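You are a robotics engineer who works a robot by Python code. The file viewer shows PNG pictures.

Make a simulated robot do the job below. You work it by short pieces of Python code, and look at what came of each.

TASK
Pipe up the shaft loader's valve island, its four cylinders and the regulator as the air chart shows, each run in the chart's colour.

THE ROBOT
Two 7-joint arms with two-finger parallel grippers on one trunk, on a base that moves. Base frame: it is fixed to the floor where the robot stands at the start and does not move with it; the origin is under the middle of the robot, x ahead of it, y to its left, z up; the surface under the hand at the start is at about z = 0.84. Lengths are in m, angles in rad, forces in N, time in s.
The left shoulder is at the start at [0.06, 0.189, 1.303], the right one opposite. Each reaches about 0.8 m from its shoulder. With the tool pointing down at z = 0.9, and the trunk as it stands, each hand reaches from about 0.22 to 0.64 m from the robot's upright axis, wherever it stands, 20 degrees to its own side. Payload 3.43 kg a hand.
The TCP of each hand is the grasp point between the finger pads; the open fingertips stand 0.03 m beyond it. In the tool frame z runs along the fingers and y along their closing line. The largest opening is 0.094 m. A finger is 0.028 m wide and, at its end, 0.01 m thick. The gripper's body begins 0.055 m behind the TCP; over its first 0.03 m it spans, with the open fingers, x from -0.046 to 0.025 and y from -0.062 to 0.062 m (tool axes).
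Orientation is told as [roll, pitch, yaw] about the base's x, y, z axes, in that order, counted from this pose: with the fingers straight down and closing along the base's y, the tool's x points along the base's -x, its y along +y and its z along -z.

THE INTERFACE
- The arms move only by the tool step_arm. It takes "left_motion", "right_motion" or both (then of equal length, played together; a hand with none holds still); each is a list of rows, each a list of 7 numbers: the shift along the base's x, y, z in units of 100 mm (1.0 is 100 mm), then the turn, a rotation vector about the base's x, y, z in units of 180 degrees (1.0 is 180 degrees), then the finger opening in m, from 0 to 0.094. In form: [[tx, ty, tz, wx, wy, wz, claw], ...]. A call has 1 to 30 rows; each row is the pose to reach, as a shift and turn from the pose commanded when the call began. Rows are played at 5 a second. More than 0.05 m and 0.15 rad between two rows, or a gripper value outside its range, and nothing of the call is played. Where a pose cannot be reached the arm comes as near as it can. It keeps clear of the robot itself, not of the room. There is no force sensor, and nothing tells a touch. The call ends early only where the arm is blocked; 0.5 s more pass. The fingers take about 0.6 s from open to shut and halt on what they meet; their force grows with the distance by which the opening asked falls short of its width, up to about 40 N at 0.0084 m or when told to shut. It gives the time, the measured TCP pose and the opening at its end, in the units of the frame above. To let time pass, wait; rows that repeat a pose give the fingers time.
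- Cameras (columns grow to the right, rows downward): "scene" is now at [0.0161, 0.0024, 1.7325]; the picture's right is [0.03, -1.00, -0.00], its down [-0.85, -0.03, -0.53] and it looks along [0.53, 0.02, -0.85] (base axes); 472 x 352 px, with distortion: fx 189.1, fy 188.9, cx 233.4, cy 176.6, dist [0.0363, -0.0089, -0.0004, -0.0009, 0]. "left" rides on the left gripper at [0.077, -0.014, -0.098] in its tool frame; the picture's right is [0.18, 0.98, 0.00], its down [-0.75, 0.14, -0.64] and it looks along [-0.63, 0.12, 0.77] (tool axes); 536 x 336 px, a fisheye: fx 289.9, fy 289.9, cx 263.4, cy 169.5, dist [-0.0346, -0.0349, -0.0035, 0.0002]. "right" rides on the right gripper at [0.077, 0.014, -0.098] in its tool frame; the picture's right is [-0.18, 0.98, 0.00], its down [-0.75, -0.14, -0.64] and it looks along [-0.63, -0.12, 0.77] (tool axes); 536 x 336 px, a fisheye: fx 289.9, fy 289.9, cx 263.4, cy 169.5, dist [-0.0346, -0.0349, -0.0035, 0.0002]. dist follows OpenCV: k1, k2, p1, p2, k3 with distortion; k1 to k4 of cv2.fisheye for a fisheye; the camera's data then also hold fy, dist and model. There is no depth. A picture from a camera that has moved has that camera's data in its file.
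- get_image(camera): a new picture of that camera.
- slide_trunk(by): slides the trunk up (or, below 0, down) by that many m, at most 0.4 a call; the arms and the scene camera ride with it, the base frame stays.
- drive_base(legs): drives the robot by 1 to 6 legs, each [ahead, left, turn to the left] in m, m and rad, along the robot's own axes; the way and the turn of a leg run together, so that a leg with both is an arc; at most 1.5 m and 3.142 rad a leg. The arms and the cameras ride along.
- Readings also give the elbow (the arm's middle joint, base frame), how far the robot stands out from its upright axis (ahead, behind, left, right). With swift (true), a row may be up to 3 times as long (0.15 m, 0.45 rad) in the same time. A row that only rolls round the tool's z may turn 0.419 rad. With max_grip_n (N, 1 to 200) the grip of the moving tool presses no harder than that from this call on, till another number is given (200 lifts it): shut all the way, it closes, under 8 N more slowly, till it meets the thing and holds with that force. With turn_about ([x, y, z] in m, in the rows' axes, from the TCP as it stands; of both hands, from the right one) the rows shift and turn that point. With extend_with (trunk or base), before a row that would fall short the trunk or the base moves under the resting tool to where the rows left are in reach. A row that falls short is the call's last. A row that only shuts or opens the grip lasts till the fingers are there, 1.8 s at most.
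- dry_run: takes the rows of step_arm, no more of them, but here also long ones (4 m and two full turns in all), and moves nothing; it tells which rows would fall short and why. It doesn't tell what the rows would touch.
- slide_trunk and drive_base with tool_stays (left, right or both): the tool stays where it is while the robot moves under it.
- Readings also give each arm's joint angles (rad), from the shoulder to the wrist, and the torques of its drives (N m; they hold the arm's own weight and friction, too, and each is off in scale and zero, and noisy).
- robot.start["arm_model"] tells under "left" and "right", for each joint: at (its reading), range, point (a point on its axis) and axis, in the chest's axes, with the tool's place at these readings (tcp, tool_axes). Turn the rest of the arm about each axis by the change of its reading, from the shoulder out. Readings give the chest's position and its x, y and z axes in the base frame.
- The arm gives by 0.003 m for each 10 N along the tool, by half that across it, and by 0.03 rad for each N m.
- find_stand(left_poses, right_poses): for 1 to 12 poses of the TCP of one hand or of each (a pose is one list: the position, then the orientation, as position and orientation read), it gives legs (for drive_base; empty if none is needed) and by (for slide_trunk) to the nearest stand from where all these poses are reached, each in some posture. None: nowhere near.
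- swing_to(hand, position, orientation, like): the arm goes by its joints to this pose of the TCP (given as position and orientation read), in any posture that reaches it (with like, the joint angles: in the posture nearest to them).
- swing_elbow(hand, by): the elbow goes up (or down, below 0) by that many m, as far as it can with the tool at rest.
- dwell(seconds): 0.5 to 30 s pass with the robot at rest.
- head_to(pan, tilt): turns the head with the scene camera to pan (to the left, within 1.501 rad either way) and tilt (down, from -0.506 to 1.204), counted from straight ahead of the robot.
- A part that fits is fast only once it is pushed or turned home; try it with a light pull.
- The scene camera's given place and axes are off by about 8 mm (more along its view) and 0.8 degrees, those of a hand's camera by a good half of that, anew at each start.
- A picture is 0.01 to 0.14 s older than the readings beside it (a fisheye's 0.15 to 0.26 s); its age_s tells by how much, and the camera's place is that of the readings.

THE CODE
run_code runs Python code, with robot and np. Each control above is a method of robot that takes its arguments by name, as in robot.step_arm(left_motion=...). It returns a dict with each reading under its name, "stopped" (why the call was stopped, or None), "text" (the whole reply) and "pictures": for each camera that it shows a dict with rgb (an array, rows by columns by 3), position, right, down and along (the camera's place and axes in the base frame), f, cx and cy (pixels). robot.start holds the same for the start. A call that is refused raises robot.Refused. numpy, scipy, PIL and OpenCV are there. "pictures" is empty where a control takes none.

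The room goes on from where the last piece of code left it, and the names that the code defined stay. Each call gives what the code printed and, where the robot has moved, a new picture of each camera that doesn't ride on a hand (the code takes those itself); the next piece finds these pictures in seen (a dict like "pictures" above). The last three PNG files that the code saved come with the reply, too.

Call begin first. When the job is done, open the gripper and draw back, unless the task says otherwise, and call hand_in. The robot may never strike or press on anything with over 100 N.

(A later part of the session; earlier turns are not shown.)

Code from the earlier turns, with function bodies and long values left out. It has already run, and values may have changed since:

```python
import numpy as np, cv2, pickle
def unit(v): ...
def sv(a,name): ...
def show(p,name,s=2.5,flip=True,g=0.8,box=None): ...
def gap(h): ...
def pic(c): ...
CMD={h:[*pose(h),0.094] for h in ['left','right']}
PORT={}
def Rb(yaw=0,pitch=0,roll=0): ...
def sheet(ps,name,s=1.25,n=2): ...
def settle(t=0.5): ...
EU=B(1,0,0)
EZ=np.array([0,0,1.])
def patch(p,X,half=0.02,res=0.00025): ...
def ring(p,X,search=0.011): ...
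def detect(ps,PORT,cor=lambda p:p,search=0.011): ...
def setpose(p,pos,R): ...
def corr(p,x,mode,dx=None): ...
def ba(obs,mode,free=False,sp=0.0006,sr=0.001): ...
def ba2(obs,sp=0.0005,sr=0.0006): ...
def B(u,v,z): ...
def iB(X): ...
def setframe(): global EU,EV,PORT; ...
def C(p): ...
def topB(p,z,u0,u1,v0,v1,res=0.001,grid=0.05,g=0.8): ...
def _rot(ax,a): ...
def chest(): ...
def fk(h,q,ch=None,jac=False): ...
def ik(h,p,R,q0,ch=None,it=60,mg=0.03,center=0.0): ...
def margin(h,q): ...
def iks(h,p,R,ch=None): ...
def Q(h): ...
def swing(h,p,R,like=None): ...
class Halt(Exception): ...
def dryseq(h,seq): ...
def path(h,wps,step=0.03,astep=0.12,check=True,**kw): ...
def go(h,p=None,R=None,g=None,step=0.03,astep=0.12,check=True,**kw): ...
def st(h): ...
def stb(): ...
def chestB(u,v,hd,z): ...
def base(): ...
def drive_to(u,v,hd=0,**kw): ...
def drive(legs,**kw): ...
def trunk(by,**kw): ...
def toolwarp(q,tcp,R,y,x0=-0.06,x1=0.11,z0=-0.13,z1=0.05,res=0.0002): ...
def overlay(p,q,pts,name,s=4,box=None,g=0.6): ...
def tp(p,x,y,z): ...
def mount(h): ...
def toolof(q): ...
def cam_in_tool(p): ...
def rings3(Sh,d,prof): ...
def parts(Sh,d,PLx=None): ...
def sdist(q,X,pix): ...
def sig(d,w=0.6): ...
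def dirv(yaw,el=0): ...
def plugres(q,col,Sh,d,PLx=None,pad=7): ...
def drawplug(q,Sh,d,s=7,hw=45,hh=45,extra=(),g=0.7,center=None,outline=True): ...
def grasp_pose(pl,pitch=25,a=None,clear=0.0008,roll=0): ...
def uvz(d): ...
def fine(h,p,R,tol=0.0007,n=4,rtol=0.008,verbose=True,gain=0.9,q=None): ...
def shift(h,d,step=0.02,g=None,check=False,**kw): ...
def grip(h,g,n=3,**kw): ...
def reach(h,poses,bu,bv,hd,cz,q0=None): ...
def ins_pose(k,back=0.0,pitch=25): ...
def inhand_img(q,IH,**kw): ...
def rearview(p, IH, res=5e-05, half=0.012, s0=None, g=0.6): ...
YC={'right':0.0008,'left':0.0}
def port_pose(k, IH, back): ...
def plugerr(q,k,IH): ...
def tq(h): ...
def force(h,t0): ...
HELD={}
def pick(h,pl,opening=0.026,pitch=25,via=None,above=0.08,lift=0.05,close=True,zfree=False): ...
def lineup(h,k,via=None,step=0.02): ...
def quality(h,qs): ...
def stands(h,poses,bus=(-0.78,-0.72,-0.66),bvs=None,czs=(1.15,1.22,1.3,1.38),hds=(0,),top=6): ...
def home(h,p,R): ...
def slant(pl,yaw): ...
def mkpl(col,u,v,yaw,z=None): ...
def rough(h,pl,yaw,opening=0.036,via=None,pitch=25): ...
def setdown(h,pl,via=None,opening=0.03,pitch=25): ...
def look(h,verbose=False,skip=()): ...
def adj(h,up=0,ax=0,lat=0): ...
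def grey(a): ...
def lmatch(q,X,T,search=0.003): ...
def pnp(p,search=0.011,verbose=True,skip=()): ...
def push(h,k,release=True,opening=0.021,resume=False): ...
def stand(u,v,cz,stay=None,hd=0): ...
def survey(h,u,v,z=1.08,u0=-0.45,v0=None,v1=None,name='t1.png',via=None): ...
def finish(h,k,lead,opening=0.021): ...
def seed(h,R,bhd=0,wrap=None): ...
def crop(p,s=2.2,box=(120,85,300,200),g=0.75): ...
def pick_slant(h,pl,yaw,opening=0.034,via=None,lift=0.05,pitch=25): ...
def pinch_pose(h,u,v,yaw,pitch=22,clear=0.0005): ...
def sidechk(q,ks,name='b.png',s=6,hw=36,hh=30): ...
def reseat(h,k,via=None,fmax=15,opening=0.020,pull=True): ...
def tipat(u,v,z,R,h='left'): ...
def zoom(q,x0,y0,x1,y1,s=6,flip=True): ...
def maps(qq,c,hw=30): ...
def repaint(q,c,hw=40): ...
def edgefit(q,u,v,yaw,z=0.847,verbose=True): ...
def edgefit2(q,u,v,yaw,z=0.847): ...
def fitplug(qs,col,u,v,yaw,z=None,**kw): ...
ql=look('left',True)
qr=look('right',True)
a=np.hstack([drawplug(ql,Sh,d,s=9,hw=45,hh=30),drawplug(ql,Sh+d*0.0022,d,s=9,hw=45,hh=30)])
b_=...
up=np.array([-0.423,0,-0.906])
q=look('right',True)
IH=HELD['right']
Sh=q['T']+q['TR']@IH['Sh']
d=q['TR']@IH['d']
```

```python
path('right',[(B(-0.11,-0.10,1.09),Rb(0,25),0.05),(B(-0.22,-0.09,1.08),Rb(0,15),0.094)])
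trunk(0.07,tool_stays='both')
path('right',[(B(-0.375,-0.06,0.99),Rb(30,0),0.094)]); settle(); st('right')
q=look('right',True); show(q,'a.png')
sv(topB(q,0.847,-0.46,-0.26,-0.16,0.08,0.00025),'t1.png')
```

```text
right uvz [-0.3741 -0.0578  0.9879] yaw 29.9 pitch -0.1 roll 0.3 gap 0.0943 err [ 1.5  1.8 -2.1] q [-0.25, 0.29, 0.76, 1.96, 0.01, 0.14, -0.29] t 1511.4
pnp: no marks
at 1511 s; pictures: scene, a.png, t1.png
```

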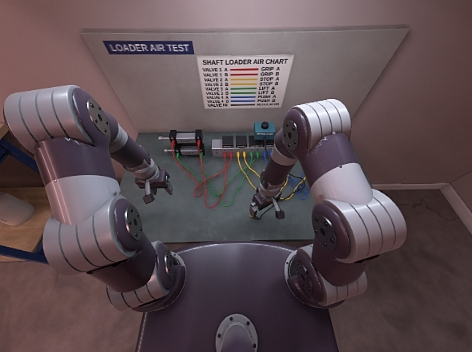

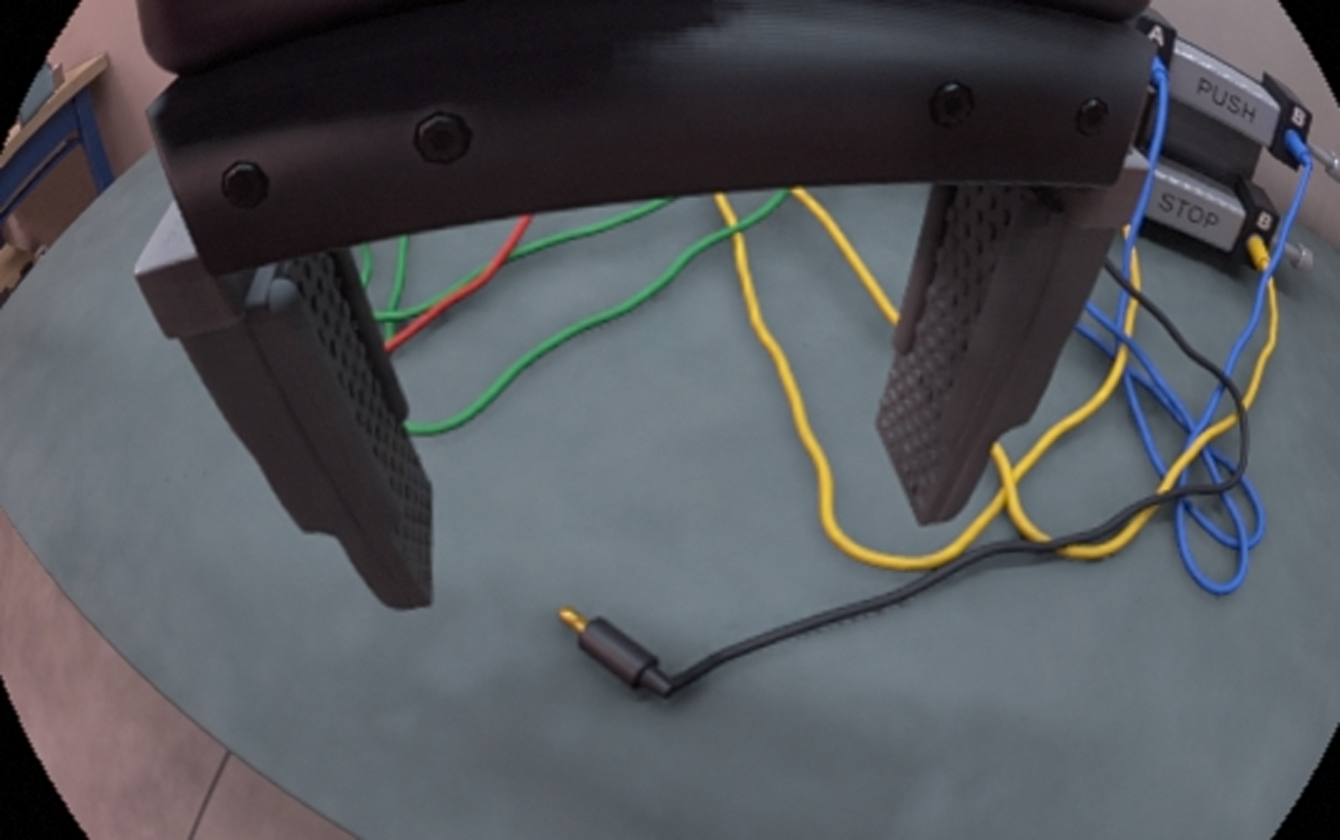

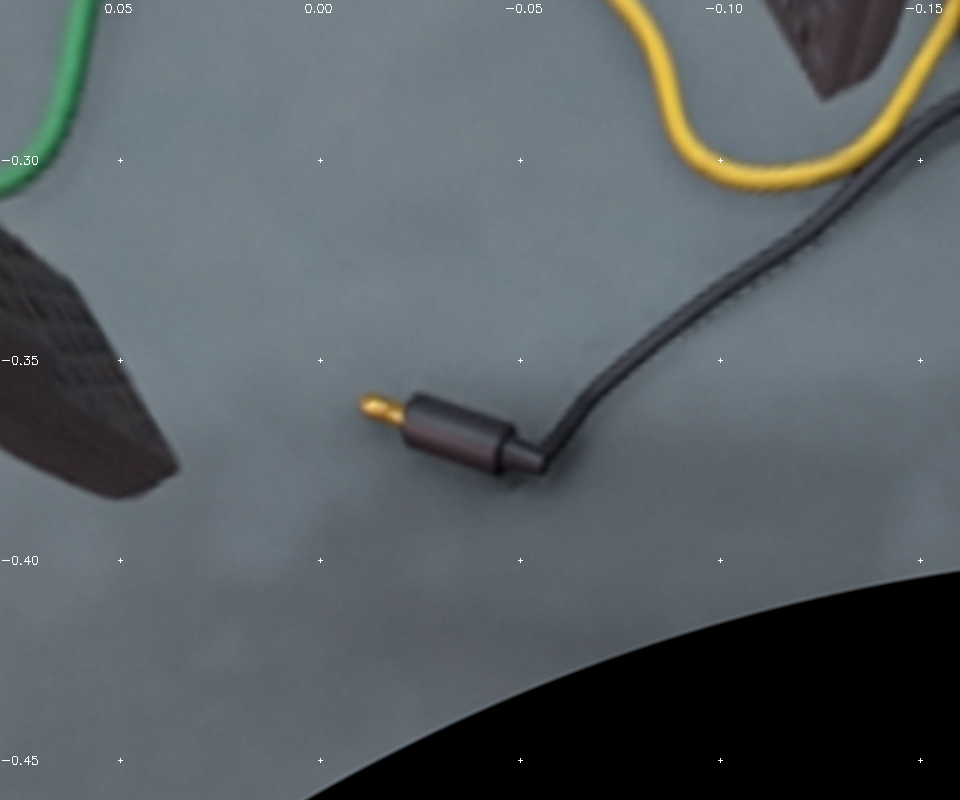

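```python
K1=edgefit2(q,-0.365,-0.0225,72); sv(drawplug(q,K1['Sh'],K1['d'],s=6,hw=45,hh=35),'c.png')
gp=grasp_pose(K1)
o=stands('right',[gp,(gp[0]+EZ*0.07,gp[1])],bus=(-0.88,-0.82,-0.76),bvs=(-0.04,0.06,0.16,0.26),czs=(1.18,1.25),hds=(0,),top=8)
o=stands('right',[ins_pose('IN',0),ins_pose('IN',0.06)],bus=(-0.74,-0.70),bvs=(0.2,0.25,0.3),czs=(1.14,1.18),top=4)
```

```text
edgefit u -0.3649 v -0.0228 yaw 70.8 score 0.293
m 0.42 u -0.82 v 0.16 hd 0 cz 1.25 [[0.28, 0.79, 0.89, 1.19, 1.09, 0.5, -2.54], [0.28, 0.62, 0.76, 1.44, 1.01, 0.52, -2.45]]
m 0.41 u -0.88 v 0.06 hd 0 cz 1.18 [[0.0, 0.78, 0.6, 1.33, 1.0, 0.5, -2.15], [0.0, 0.63, 0.5, 1.48, 0.86, 0.55, -1.99]]
m 0.39 u -0.88 v 0.06 hd 0 cz 1.25 [[0.0, 0.96, 0.67, 1.14, 1.09, 0.47, -2.25], [0.0, 0.78, 0.6, 1.33, 1.0, 0.5, -2.15]]
m 0.39 u -0.82 v 0.06 hd 0 cz 1.18 [[0.01, 0.54, 0.88, 1.42, 1.22, 0.44, -2.4], [0.01, 0.42, 0.69, 1.64, 1.06, 0.48, -2.22]]
m 0.38 u -0.82 v 0.16 hd 0 cz 1.18 [[0.28, 0.62, 0.76, 1.44, 1.01, 0.52, -2.45], [0.28, 0.49, 0.6, 1.63, 0.88, 0.58, -2.3]]
m 0.38 u -0.82 v 0.06 hd 0 cz 1.25 [[0.01, 0.71, 1.02, 1.15, 1.32, 0.43, -2.5], [0.01, 0.54, 0.88, 1.42, 1.22, 0.44, -2.4]]
m 0.38 u -0.88 v -0.04 hd 0 cz 1.18 [[-0.23, 0.81, 0.58, 1.29, 1.04, 0.43, -1.96], [-0.23, 0.66, 0.49, 1.43, 0.88, 0.48, -1.78]]
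m 0.38 u -0.76 v 0.16 hd 0 cz 1.18 [[0.33, 0.37, 1.07, 1.47, 1.11, 0.49, -2.63], [0.33, 0.29, 0.79, 1.76, 1.0, 0.53, -2.5]]
m 0.27 u -0.70 v 0.20 hd 0 cz 1.14 [[-0.25, 1.11, 0.2, 0.89, -0.21, 0.54, 0.41], [-0.28, 0.85, 0.35, 1.21, -0.37, 0.33, 0.61]]
m 0.26 u -0.70 v 0.25 hd 0 cz 1.14 [[-0.16, 1.05, 0.24, 0.95, -0.15, 0.48, 0.28], [-0.18, 0.81, 0.38, 1.26, -0.29, 0.28, 0.44]]
m 0.24 u -0.70 v 0.20 hd 0 cz 1.18 [[-0.25, 1.2, 0.2, 0.84, -0.23, 0.49, 0.43], [-0.28, 0.94, 0.38, 1.15, -0.44, 0.28, 0.68]]
m 0.23 u -0.70 v 0.30 hd 0 cz 1.14 [[-0.07, 1.02, 0.26, 0.98, -0.07, 0.45, 0.12], [-0.08, 0.79, 0.39, 1.29, -0.14, 0.24, 0.2]]
at 1511 s; pictures: c.png
```

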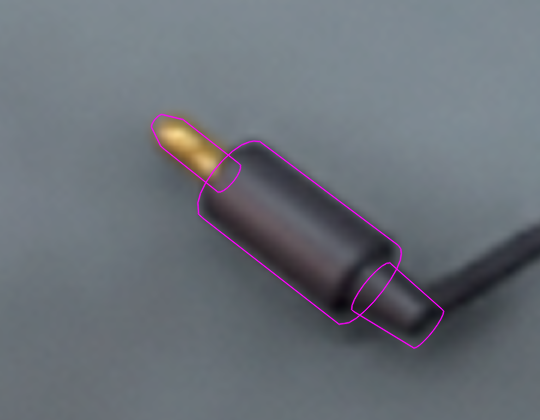

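```python
stand(-0.86,0.06,1.25,'right'); st('right')
q=pick('right',K1,opening=0.028,close=False,via=[(B(-0.375,-0.055,0.98),Rb(60,14),0.028)]); st('right')
```

```text
base uv [-0.859  0.06 ] heading 0.1 chest z 1.2547 stands out [0.532, 0.251, 0.326, 0.265]
right uvz [-0.3771 -0.0581  0.9875] yaw 30.1 pitch -0.1 roll 0.1 gap 0.0943 err [0. 0. 0.] q [-0.16, 0.67, 0.5, 1.42, 0.0, 0.54, -0.37] t 1515.6
edgefit u -0.3655 v -0.0253 yaw 69.9 score 0.296
edgefit u -0.3643 v -0.0250 yaw 71.5 score 0.295
edgefit u -0.3651 v -0.0259 yaw 70.6 score 0.292
in tool before closing [-12.7   0.   35.5] [-0.908 -0.02   0.418]
right uvz [-0.3731 -0.0504  0.8739] yaw 71.8 pitch 24.6 roll -0.2 gap 0.0282 err [ 0.6 -1.3  0. ] q [0.01, 0.8, 1.0, 0.95, 1.04, 0.48, -2.22] t 1522.1
at 1522 s; pictures: scene, pick.png
```

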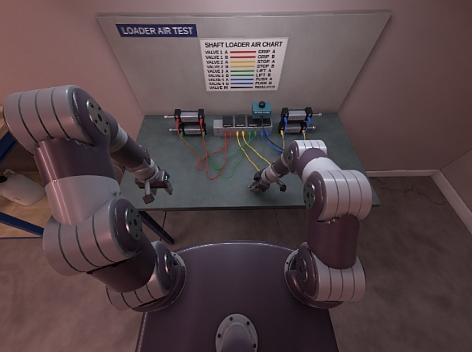

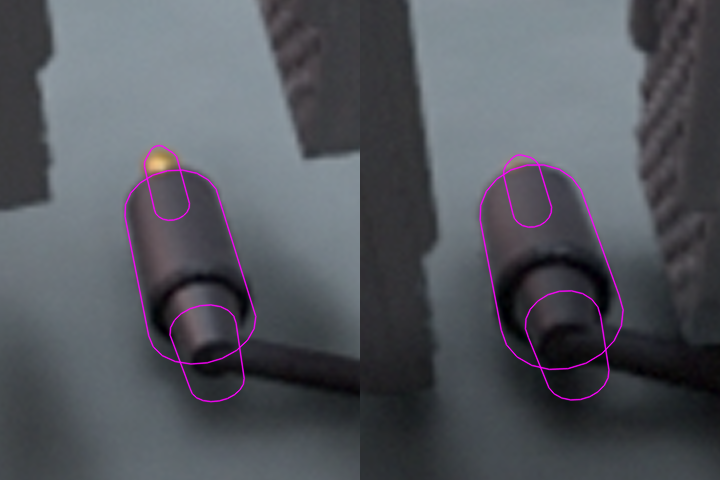

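```python
y=edgefit(q,-0.3651,-0.0259,70.6)
IH=dict(Sh=q['TR'].T@(y['Sh']-q['T']),d=q['TR'].T@y['d'],col='black')
IH['Sh'][1]=YC['right']; IH['d'][1]=0; IH['d']=unit(IH['d']); HELD['right']=IH
print('gap',grip('right',0.0,4)); settle(); shift('right',EZ*0.05,step=0.015); settle(); q=look('right'); print(gap('right'))
sv(np.hstack([inhand_img(q,IH,s=4,hw=45,hh=60),rearview(q,IH)]),'pick.png')
path('right',[(B(-0.35,-0.03,0.98),Rb(45,14)),(B(-0.29,0.0,1.01),Rb(5,14))],step=0.015); st('right')
stand(-0.75,0.16,1.19,'right'); st('right')
path('right',[(B(-0.185,0.06,1.03),Rb(0,25))],step=0.015); settle(); st('right')
print(iB(CMD['left'][0]))
path('left',[(B(-0.26,0.33,1.08),Rb(-45,15),0.094),(B(-0.17,0.195,1.06),Rb(-80,32),0.094)]); settle(); st('left')
ql=look('left',True); qr=look('right',True); IH=HELD['right']
Sh=qr['T']+qr['TR']@IH['Sh']; d=qr['TR']@IH['d']
show(ql,'a.png'); sv(np.hstack([drawplug(ql,Sh,d,s=9,hw=45,hh=35),drawplug(ql,Sh,d,s=9,hw=45,hh=35,outline=False)]),'b.png')
```

```text
edgefit u -0.3651 v -0.0258 yaw 70.8 score 0.292
gap 0.0124
0.0124
right uvz [-2.9030e-01 -9.0000e-04  1.0091e+00] yaw 5.4 pitch 14.3 roll -0.2 gap 0.0124 err [-0.6 -0.7 -0.9] q [-0.26, 0.83, 0.3, 1.33, -0.11, 0.44, 0.26] t 1528.7
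base uv [-0.757  0.162] heading 0.1 chest z 1.2548 stands out [0.492, 0.258, 0.326, 0.266]
right uvz [-2.9190e-01 -4.0000e-04  1.0094e+00] yaw 5.1 pitch 13.9 roll -0.2 gap 0.0124 err [0. 0. 0.] q [-0.07, 0.33, 0.47, 1.84, 0.01, 0.26, -0.03] t 1533.8
right uvz [-0.1852  0.0601  1.0298] yaw 0.2 pitch 25.2 roll 0.1 gap 0.0124 err [-0.1  0.1 -0.2] q [-0.21, 0.51, 0.42, 1.5, -0.31, 0.29, 0.48] t 1536.6
[-0.38117476  0.43823283  1.0603    ]
left uvz [-0.1697  0.1933  1.0598] yaw -80.1 pitch 32.1 roll 0.1 gap 0.094 err [-0.2 -1.7 -0.2] q [-0.1, 0.74, 0.31, 1.13, 0.7, 0.92, -1.72] t 1540.2
pnp ['IN', 'lIN', 'lLA', 'lGA'] res 0.12 d uvz mm [-0.8 -0.6 -0.1] rot mrad [0.9 0.4 0.3]
pnp ['IN'] res 0.02 d uvz mm [0.3 1.  0.8] rot mrad [ 0.4 -0.4  0.4]
at 1540 s; pictures: scene, pick.png, a.png, b.png
```

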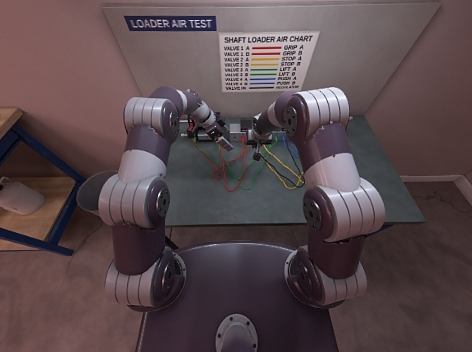

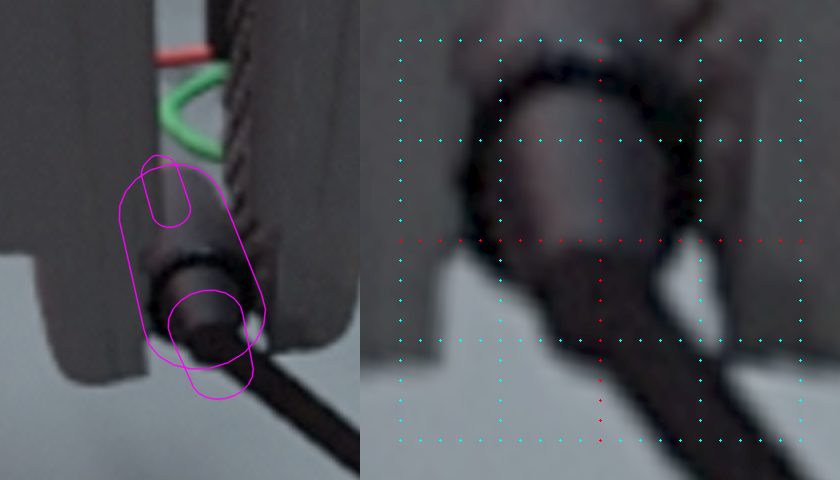

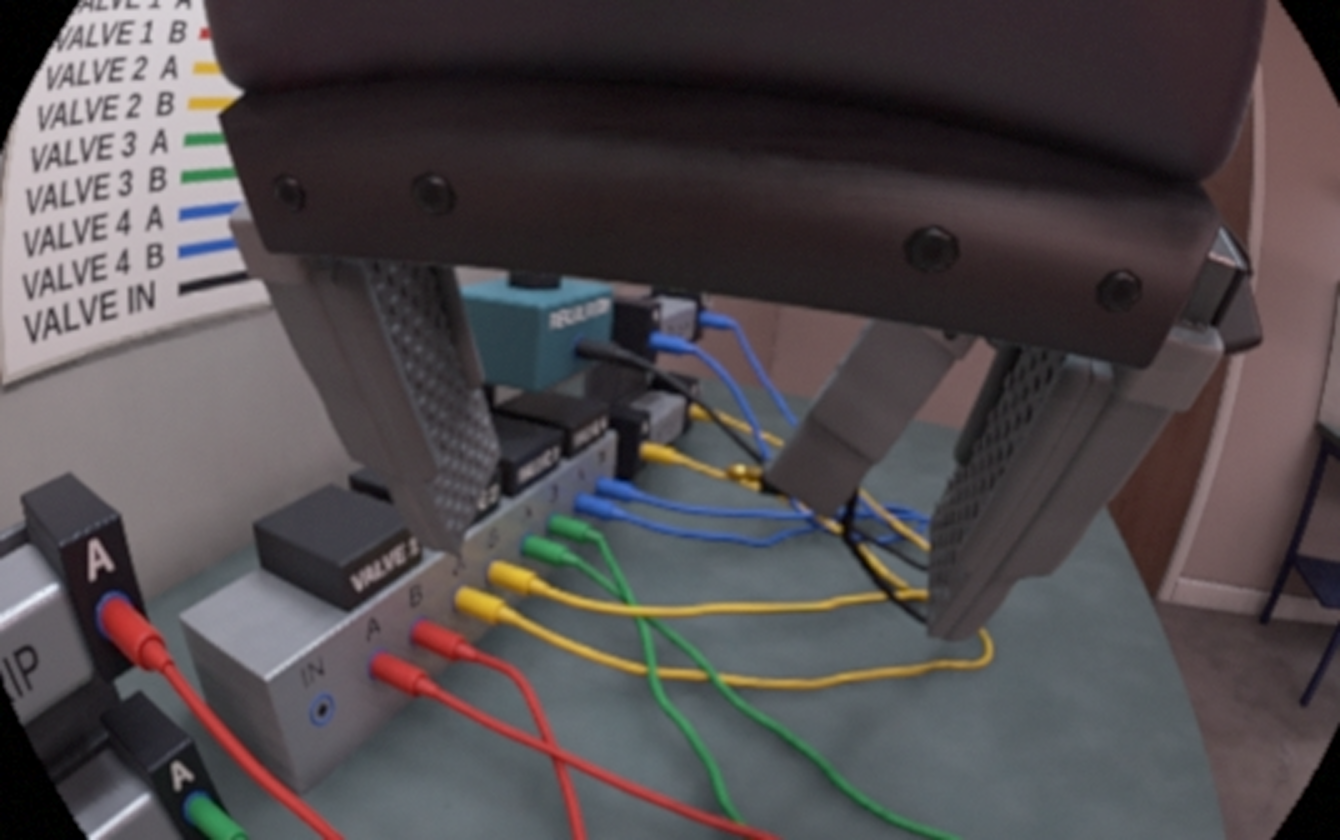

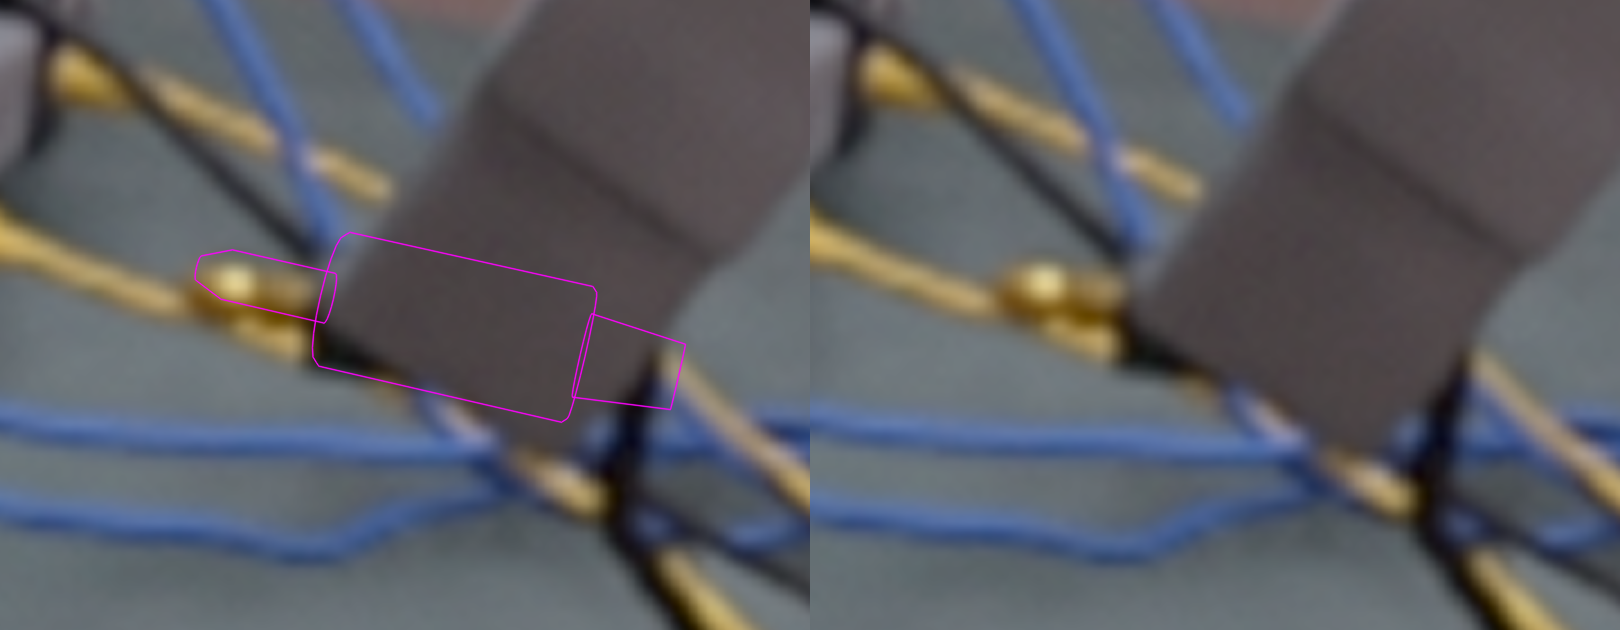

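```python
IH=HELD['right']; IH0={k:(v.copy() if hasattr(v,'copy') else v) for k,v in IH.items()}
def setIH(ax,upm,deg):
    IH['Sh']=IH0['Sh']+IH0['d']*ax/1000+up*upm/1000; IH['d']=unit(IH0['d']-up*np.tan(np.radians(deg)))
setIH(0.7,-0.5,6.5)
path('right',[(B(-0.185,0.065,1.075),Rb(0,25))],step=0.015); settle()
ql=look('left',True); qr=look('right',True)
Sh=qr['T']+qr['TR']@IH['Sh']; d=qr['TR']@IH['d']
a=np.hstack([drawplug(ql,Sh,d,s=9,hw=45,hh=30),drawplug(ql,Sh,d,s=9,hw=45,hh=30,outline=False)])
b_=np.hstack([cv2.resize(drawplug(qr,Sh,d,s=6,hw=67,hh=45),(810,540)),cv2.resize(drawplug(qr,Sh,d,s=6,hw=67,hh=45,outline=False),(810,540))])
sv(np.vstack([a,b_]),'b.png')
```

```text
pnp ['IN', 'lIN', 'lLA', 'lGA'] res 0.13 d uvz mm [-0.2 -0.9  0. ] rot mrad [0.8 0.1 0.5]
pnp ['IN'] res 0.01 d uvz mm [-0.   0.8  0.2] rot mrad [ 0.3 -0.1  0.3]
at 1542 s; pictures: scene, b.png
```

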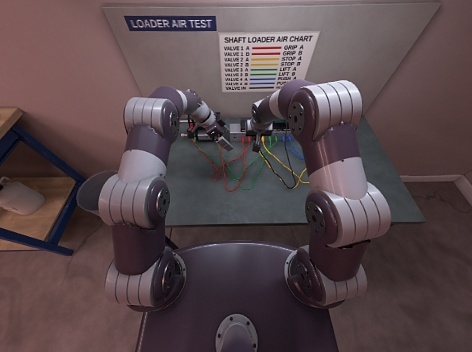

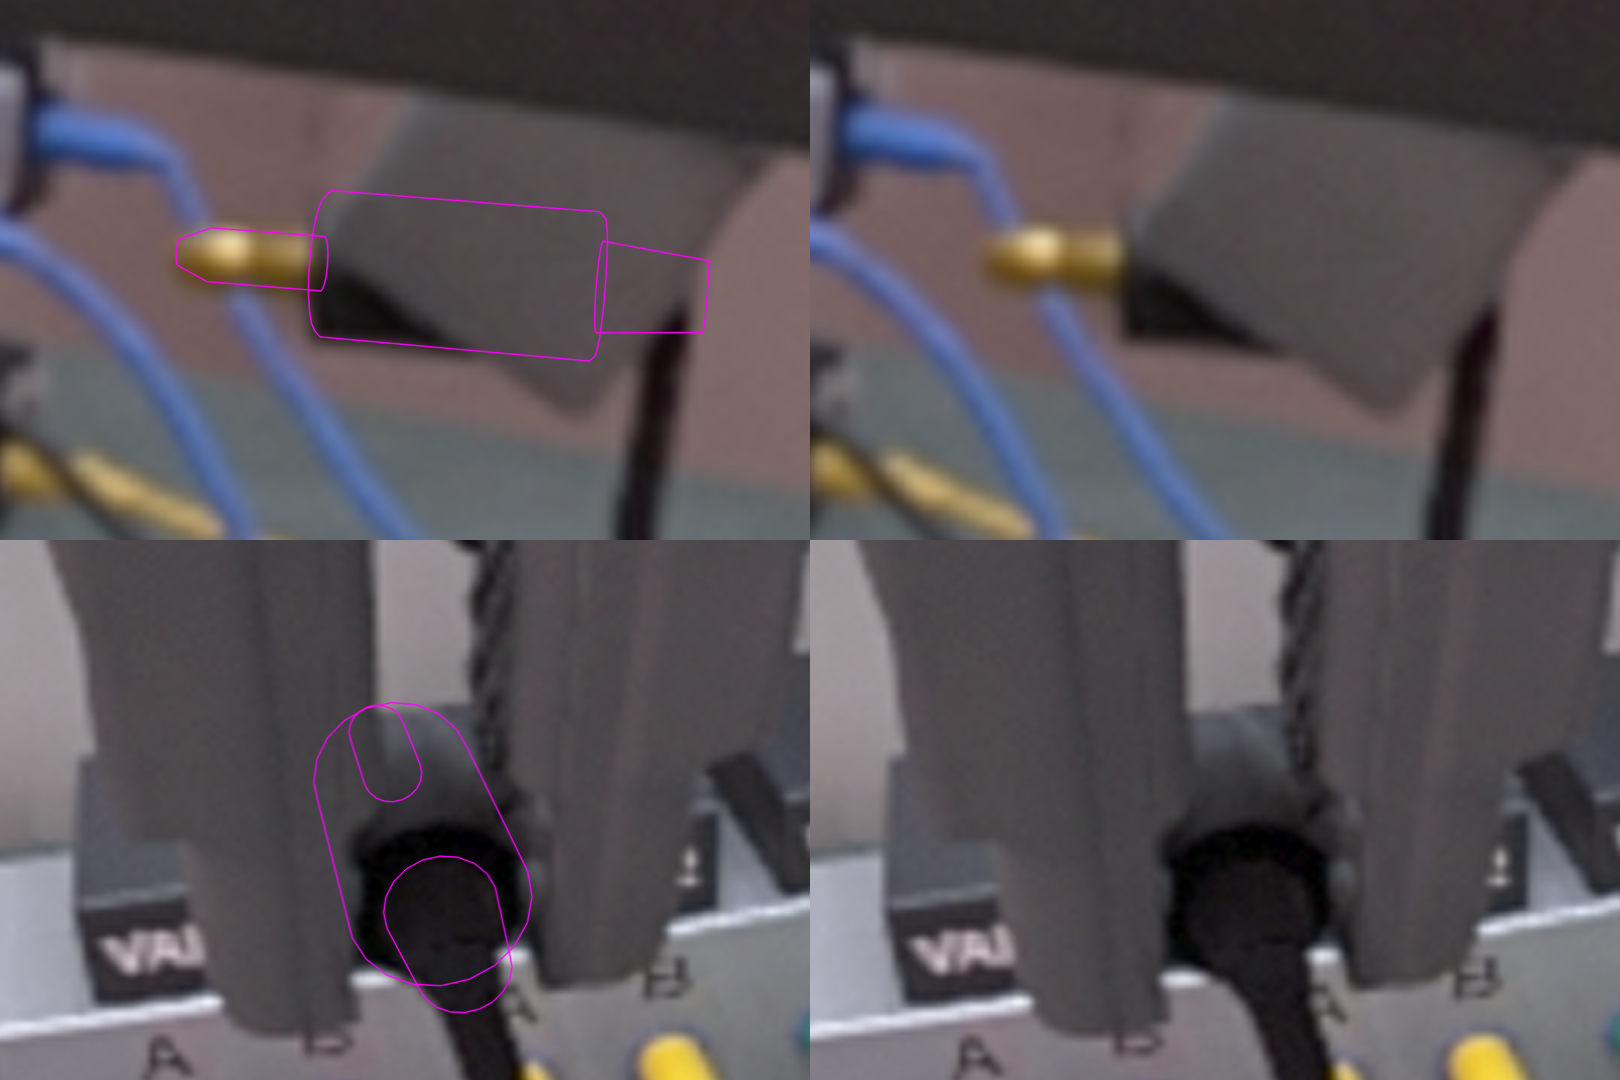

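```python
setIH(0.7,-0.4,7.5)
path('left',[(B(-0.26,0.36,1.08),Rb(-40,15),0.094),(B(-0.37,0.46,1.02),Rb(0,5),0.05)])
path('right',[(B(-0.14,0.12,1.0),Rb(0,24))],step=0.015); st('right')
stand(-0.72,0.22,1.145,'right'); st('right')
lineup('right','IN')
q=look('right',True); IH=HELD['right']; Sh=q['T']+q['TR']@IH['Sh']; d=q['TR']@IH['d']
sv(np.hstack([drawplug(q,Sh,d,s=8,hw=35,hh=50),drawplug(q,PORT['IN'],EU,s=8,hw=35,hh=50)]),'b.png'); show(q,'a.png')
```

```text
right uvz [-0.1398  0.1197  1.0002] yaw 0.1 pitch 24.5 roll -0.1 gap 0.0124 err [ 0.1 -0.4  0.2] q [-0.31, 0.77, 0.33, 1.22, -0.31, 0.43, 0.56] t 1547.3
base uv [-0.717  0.219] heading -0.3 chest z 1.1931 stands out [0.601, 0.263, 0.348, 0.266]
right uvz [-0.1396  0.1186  1.0001] yaw 0.1 pitch 23.9 roll 0.0 gap 0.0124 err [0. 0. 0.] q [-0.21, 0.51, 0.4, 1.44, -0.22, 0.39, 0.39] t 1550.6
right uvz [-0.0484  0.1477  0.9038] yaw -0.1 pitch 32.4 roll -0.1 gap 0.0124 err [0.  0.5 0.1] q [-0.24, 0.95, 0.39, 1.0, -0.48, 0.28, 0.67] t 1555.4
lined up IN [-3.3  0.   0.6] rings 6
pnp ['l1B', 'l2A', 'l2B', 'l3A', 'l3B', 'lLA'] res 0.12 d uvz mm [-0.1 -0.2 -0.4] rot mrad [ 0.5  0.1 -1.1]
at 1555 s; pictures: scene, b.png, a.png
```

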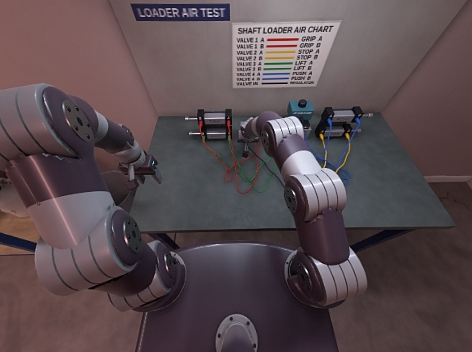

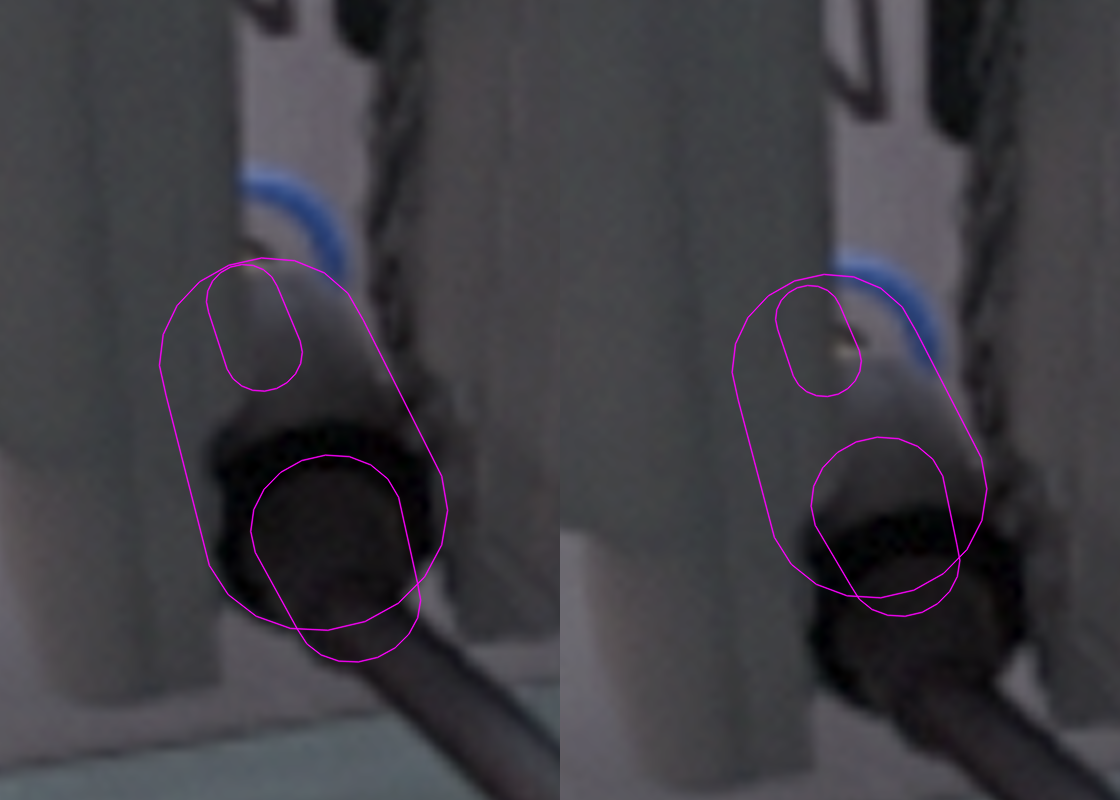

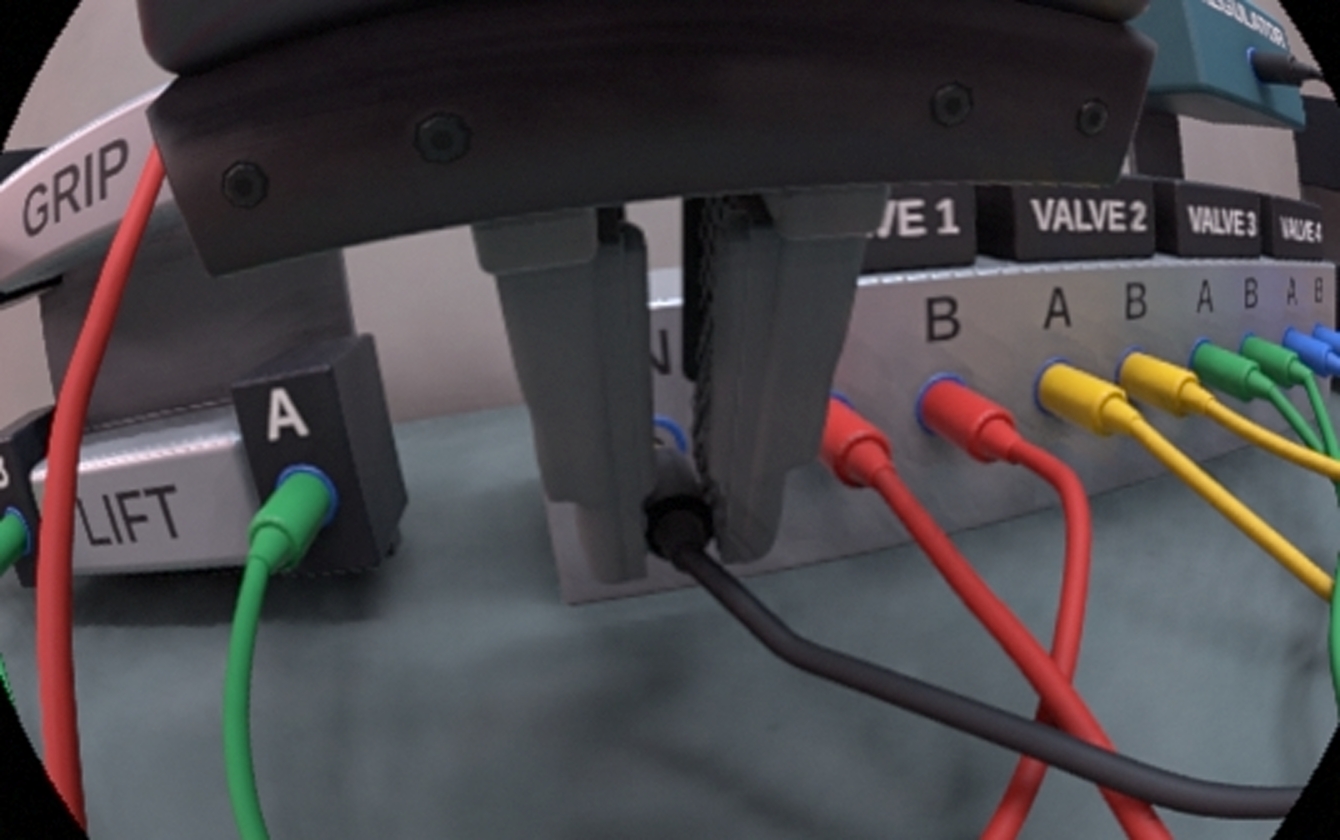

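```python
push('right','IN')
```

```text
cmd -14.3 shoulder [-14.5   0.4   0.2] F [-1.6 -0.3  1.5] gap 0.0124 marks 6
  cmd -11.3 shoulder [-11.4  -0.1   0. ] F [0.5 1.6 1.1] gap 0.0124 marks 6
  cmd -7.3 shoulder [-9.3 -0.1 -0. ] F [ 3.9 -0.1 -0.5] gap 0.0124 marks 6
  cmd -3.3 shoulder [-5.8 -0.1  0.1] F [ 5.9 -0.3  0.1] gap 0.0124 marks 6
  cmd -0.3 shoulder [-4.4 -0.1  0.1] F [10.3 -0.  -0.8] gap 0.0124 marks 6
  cmd 2.7 shoulder [-0.2 -0.1  0.2] F [ 8.5  1.5 -0.6] gap 0.0124 marks 6
  cmd 5.2 shoulder [-0.2 -0.1  0.2] F [13.   1.8 -1.4] gap 0.0124 marks 6
  cmd -2.2 shoulder [-0.3 -0.1  0.1] F [-4.8  1.2 -0.3] gap 0.0124 marks 6
  light pull: moved -0.0 mm
at 1568 s; pictures: scene, push.png
```

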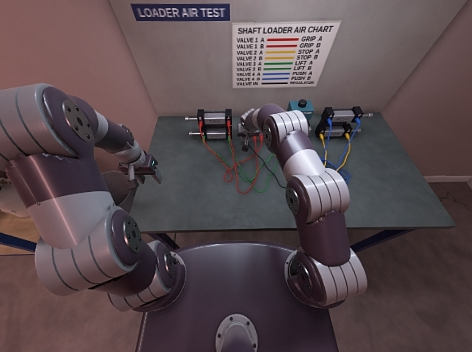

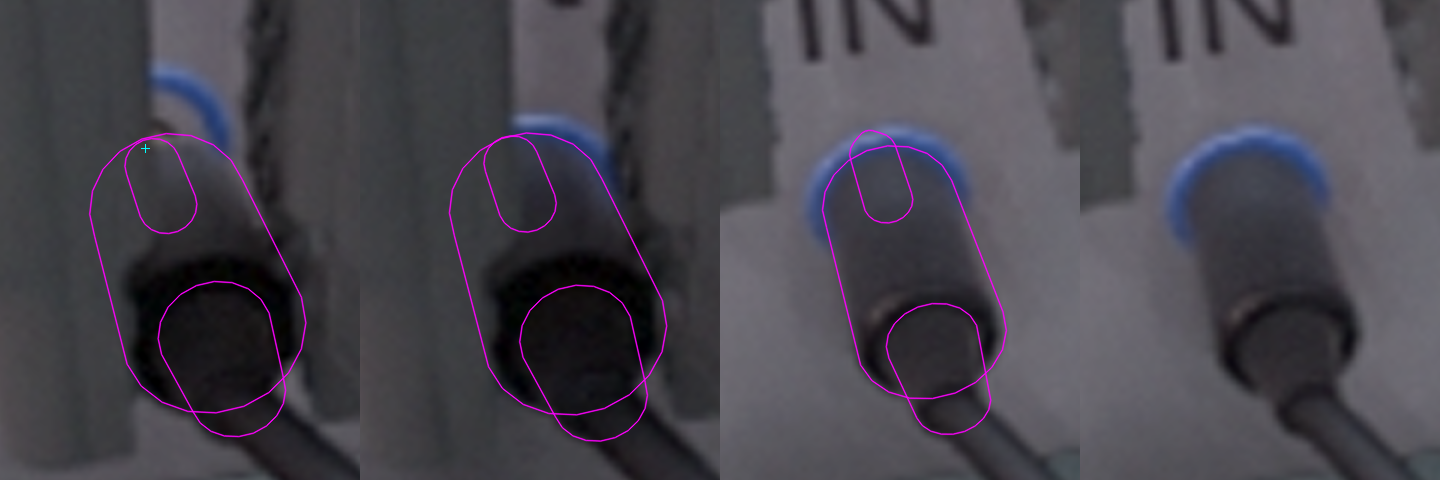

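```python
path('right',[(B(-0.12,0.13,0.98),Rb(0,28),0.03),(B(-0.20,0.08,1.05),Rb(0,15),0.05),(B(-0.34,0.0,1.08),Rb(0,5),0.05)])
stand(-0.66,0.18,1.33); st('right'); st('left')
path('left',[(B(-0.20,0.40,1.10),Rb(-45,0),0.094),(B(-0.10,0.36,1.07),Rb(-85,0),0.094)]); settle(); st('left')
q=look('left',True); show(q,'a.png'); sidechk(q,['GB','LB','GA'],s=8,hw=32,hh=26)
path('left',[(B(-0.10,0.23,1.07),Rb(-85,0),0.094)]); settle(); st('left')
q=look('left',True); sidechk(q,['GA','LA','IN'],name='c.png',s=8,hw=32,hh=26)
```

```text
base uv [-0.659  0.179] heading 0.4 chest z 1.3145 stands out [0.424, 0.265, 0.348, 0.266]
right uvz [-0.279  -0.0394  1.0797] yaw 0.1 pitch 4.8 roll -0.1 gap 0.0503 err [0. 0. 0.] q [0.1, 0.36, 0.5, 2.04, 0.04, 0.16, -0.13] t 1577.5
left uvz [-0.2757  0.4802  1.0194] yaw 0.3 pitch 4.8 roll 0.3 gap 0.0504 err [0. 0. 0.] q [0.35, 0.52, 0.64, 1.8, 0.25, 0.1, -0.6] t 1577.5
left uvz [-0.1012  0.3605  1.0707] yaw -85.1 pitch 0.2 roll -0.2 gap 0.094 err [-1.   0.9  0.7] q [-0.02, 0.9, 0.25, 1.22, 0.0, 0.77, -1.48] t 1580.9
pnp ['lGB'] res 0.01 d uvz mm [-0.3 -0.7  0.1] rot mrad [-0.2  0.1 -0.1]
GB du -0.2 dv -0.4 yaw -0.9 rms 0.20
LB du -0.7 dv -0.8 yaw -0.4 rms 0.12
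GA du -1.6 dv -0.7 yaw -3.4 rms 0.18
left uvz [-0.0992  0.2299  1.0708] yaw -85.1 pitch 0.2 roll -0.2 gap 0.094 err [ 0.7 -0.3  0.8] q [-0.27, 0.97, 0.21, 1.12, 0.0, 0.84, -1.22] t 1583.1
pnp ['lGA'] res 0.01 d uvz mm [-0.5  0.4 -0.5] rot mrad [0.1 0.2 0. ]
GA du -0.9 dv -0.4 yaw -0.6 rms 0.19
LA du -0.0 dv -1.2 yaw -1.5 rms 0.12
edgefit u -0.0005 v 0.1485 yaw 1.3 score 0.277
IN du -0.5 dv 0.5 yaw 1.3 rms 0.10
at 1583 s; pictures: scene, a.png, b.png, c.png
```

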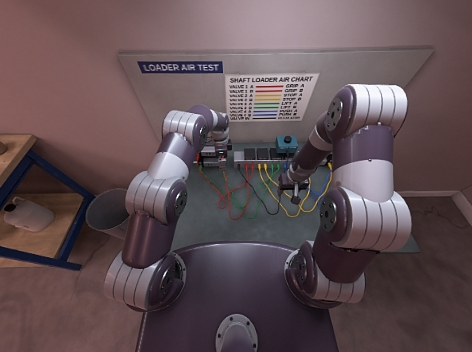

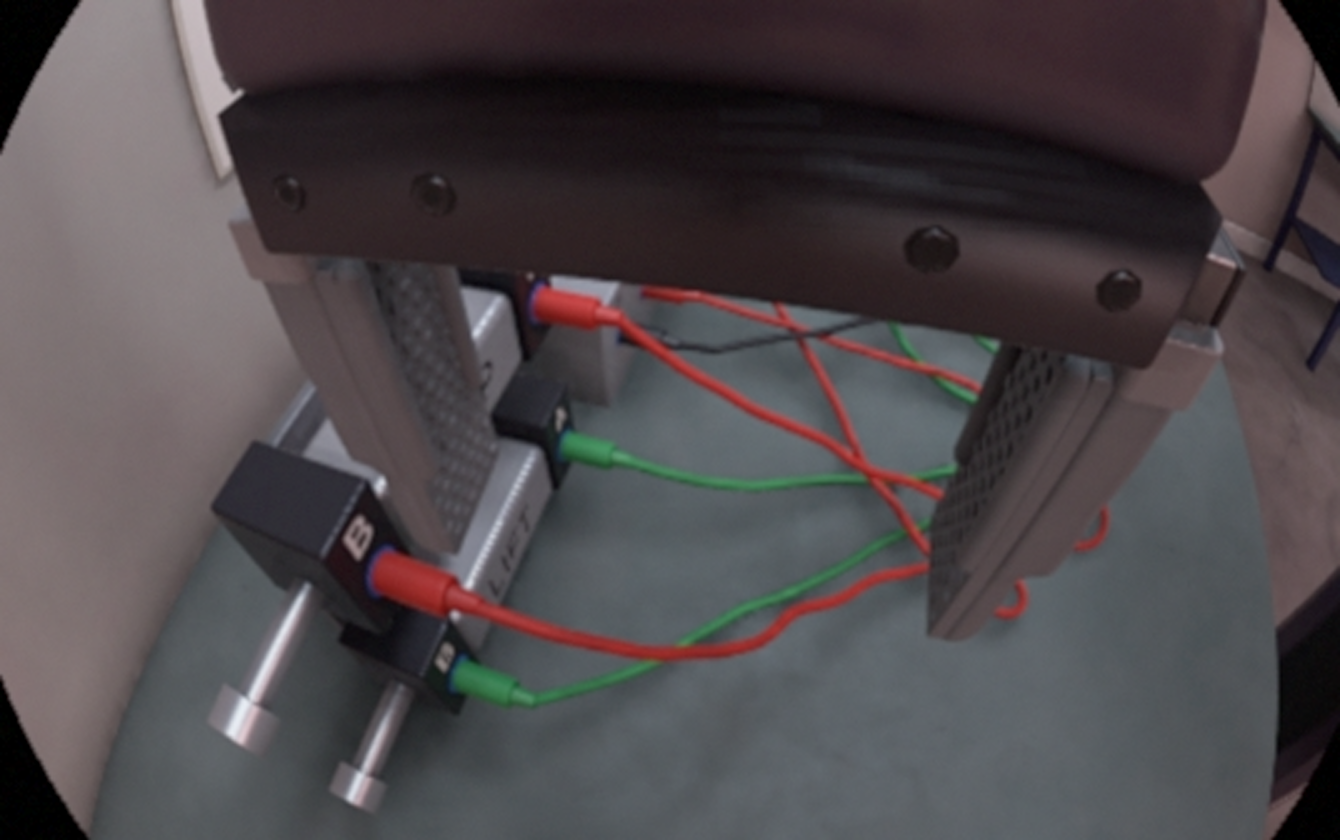

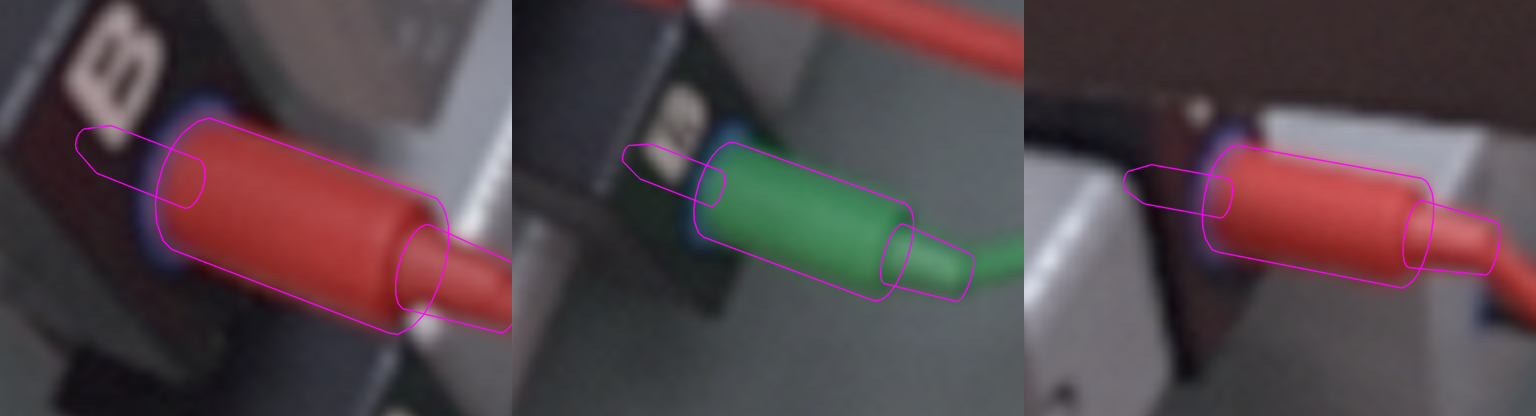

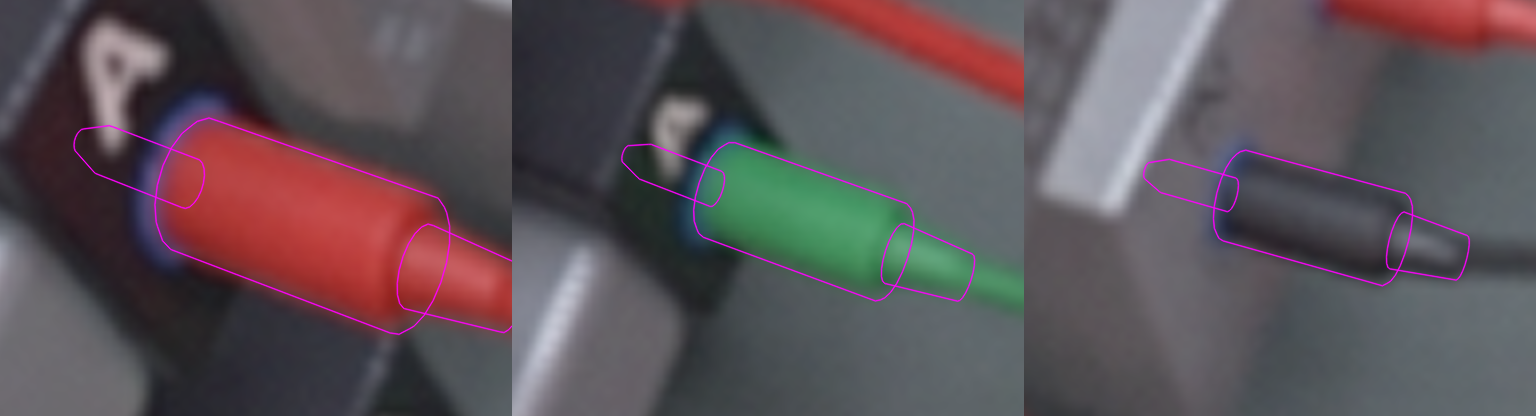

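```python
path('left',[(B(-0.22,0.34,1.11),Rb(-40,0),0.05),(B(-0.34,0.42,1.12),Rb(0,0),0.05)])
path('right',[(B(-0.30,-0.04,1.12),Rb(0,0),0.094)])
stand(-0.66,-0.16,1.32); st('right')
path('right',[(B(-0.20,-0.38,1.10),Rb(45,0),0.094),(B(-0.10,-0.36,1.07),Rb(85,0),0.094)]); settle(); st('right')
q=look('right',True); sidechk(q,['PB','SB','SA'],s=8,hw=32,hh=26)
path('right',[(B(-0.10,-0.23,1.07),Rb(85,0),0.094)]); settle(); st('right')
q=look('right',True); sidechk(q,['PA','SA','4B'],name='c.png',s=8,hw=32,hh=26)
path('right',[(B(-0.10,-0.10,1.09),Rb(85,0),0.094)]); settle(); st('right')
q=look('right',True); sidechk(q,['RG','4A','4B'],name='d.png',s=8,hw=32,hh=26)
```

```text
base uv [-0.659 -0.161] heading -0.3 chest z 1.3138 stands out [0.403, 0.265, 0.286, 0.282]
right uvz [-0.3036 -0.3823  1.122 ] yaw -0.3 pitch 0.3 roll 0.0 gap 0.0938 err [0. 0. 0.] q [0.1, 0.26, 0.43, 2.09, -0.01, 0.35, -0.09] t 1590.1
right uvz [-0.1018 -0.3611  1.0692] yaw 84.9 pitch -0.0 roll 0.1 gap 0.0938 err [-2.  -0.5 -0.8] q [0.02, 0.93, 0.19, 1.26, -0.0, 0.76, -1.5] t 1593.7
pnp ['lPB'] res 0.01 d uvz mm [0.1 1.1 0.5] rot mrad [ 0.3 -0.1  0.2]
PB du 2.7 dv 1.1 yaw 2.5 rms 0.14
SB du -0.7 dv 0.6 yaw 0.4 rms 0.18
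SA du -0.5 dv 1.6 yaw 3.6 rms 0.15
right uvz [-0.1018 -0.2293  1.0691] yaw 84.8 pitch -0.0 roll -0.1 gap 0.0938 err [-1.5  1.2 -0.9] q [-0.24, 0.98, 0.17, 1.18, -0.0, 0.81, -1.24] t 1595.6
pnp ['lPA'] res 0.01 d uvz mm [0.  1.1 0.4] rot mrad [ 0.3 -0.1  0.2]
PA du 1.8 dv 0.9 yaw 0.9 rms 0.16
SA du -0.3 dv 0.4 yaw 0.7 rms 0.18
4B du 1.1 dv 1.2 yaw 1.9 rms 0.13
Traceback (most recent call last):
  File "code176", line 8, in <module>
    path('right',[(B(-0.10,-0.10,1.09),Rb(85,0),0.094)]); settle(); st('right')
    ~~~~^^^^^^^^^^^^^^^^^^^^^^^^^^^^^^^^^^^^^^^^^^^^^^^^
Halt: right hand would fall short: row 5 (row 5: joint 3, 6 at its end (1 is at the shoulder); short by 0.018 m and 0.017 rad; the last pose is in reach with the trunk moved by 0.05 m; with extend_with the robot looks for a place from which the rows are in reach)
at 1596 s; pictures: scene, b.png, c.png
```

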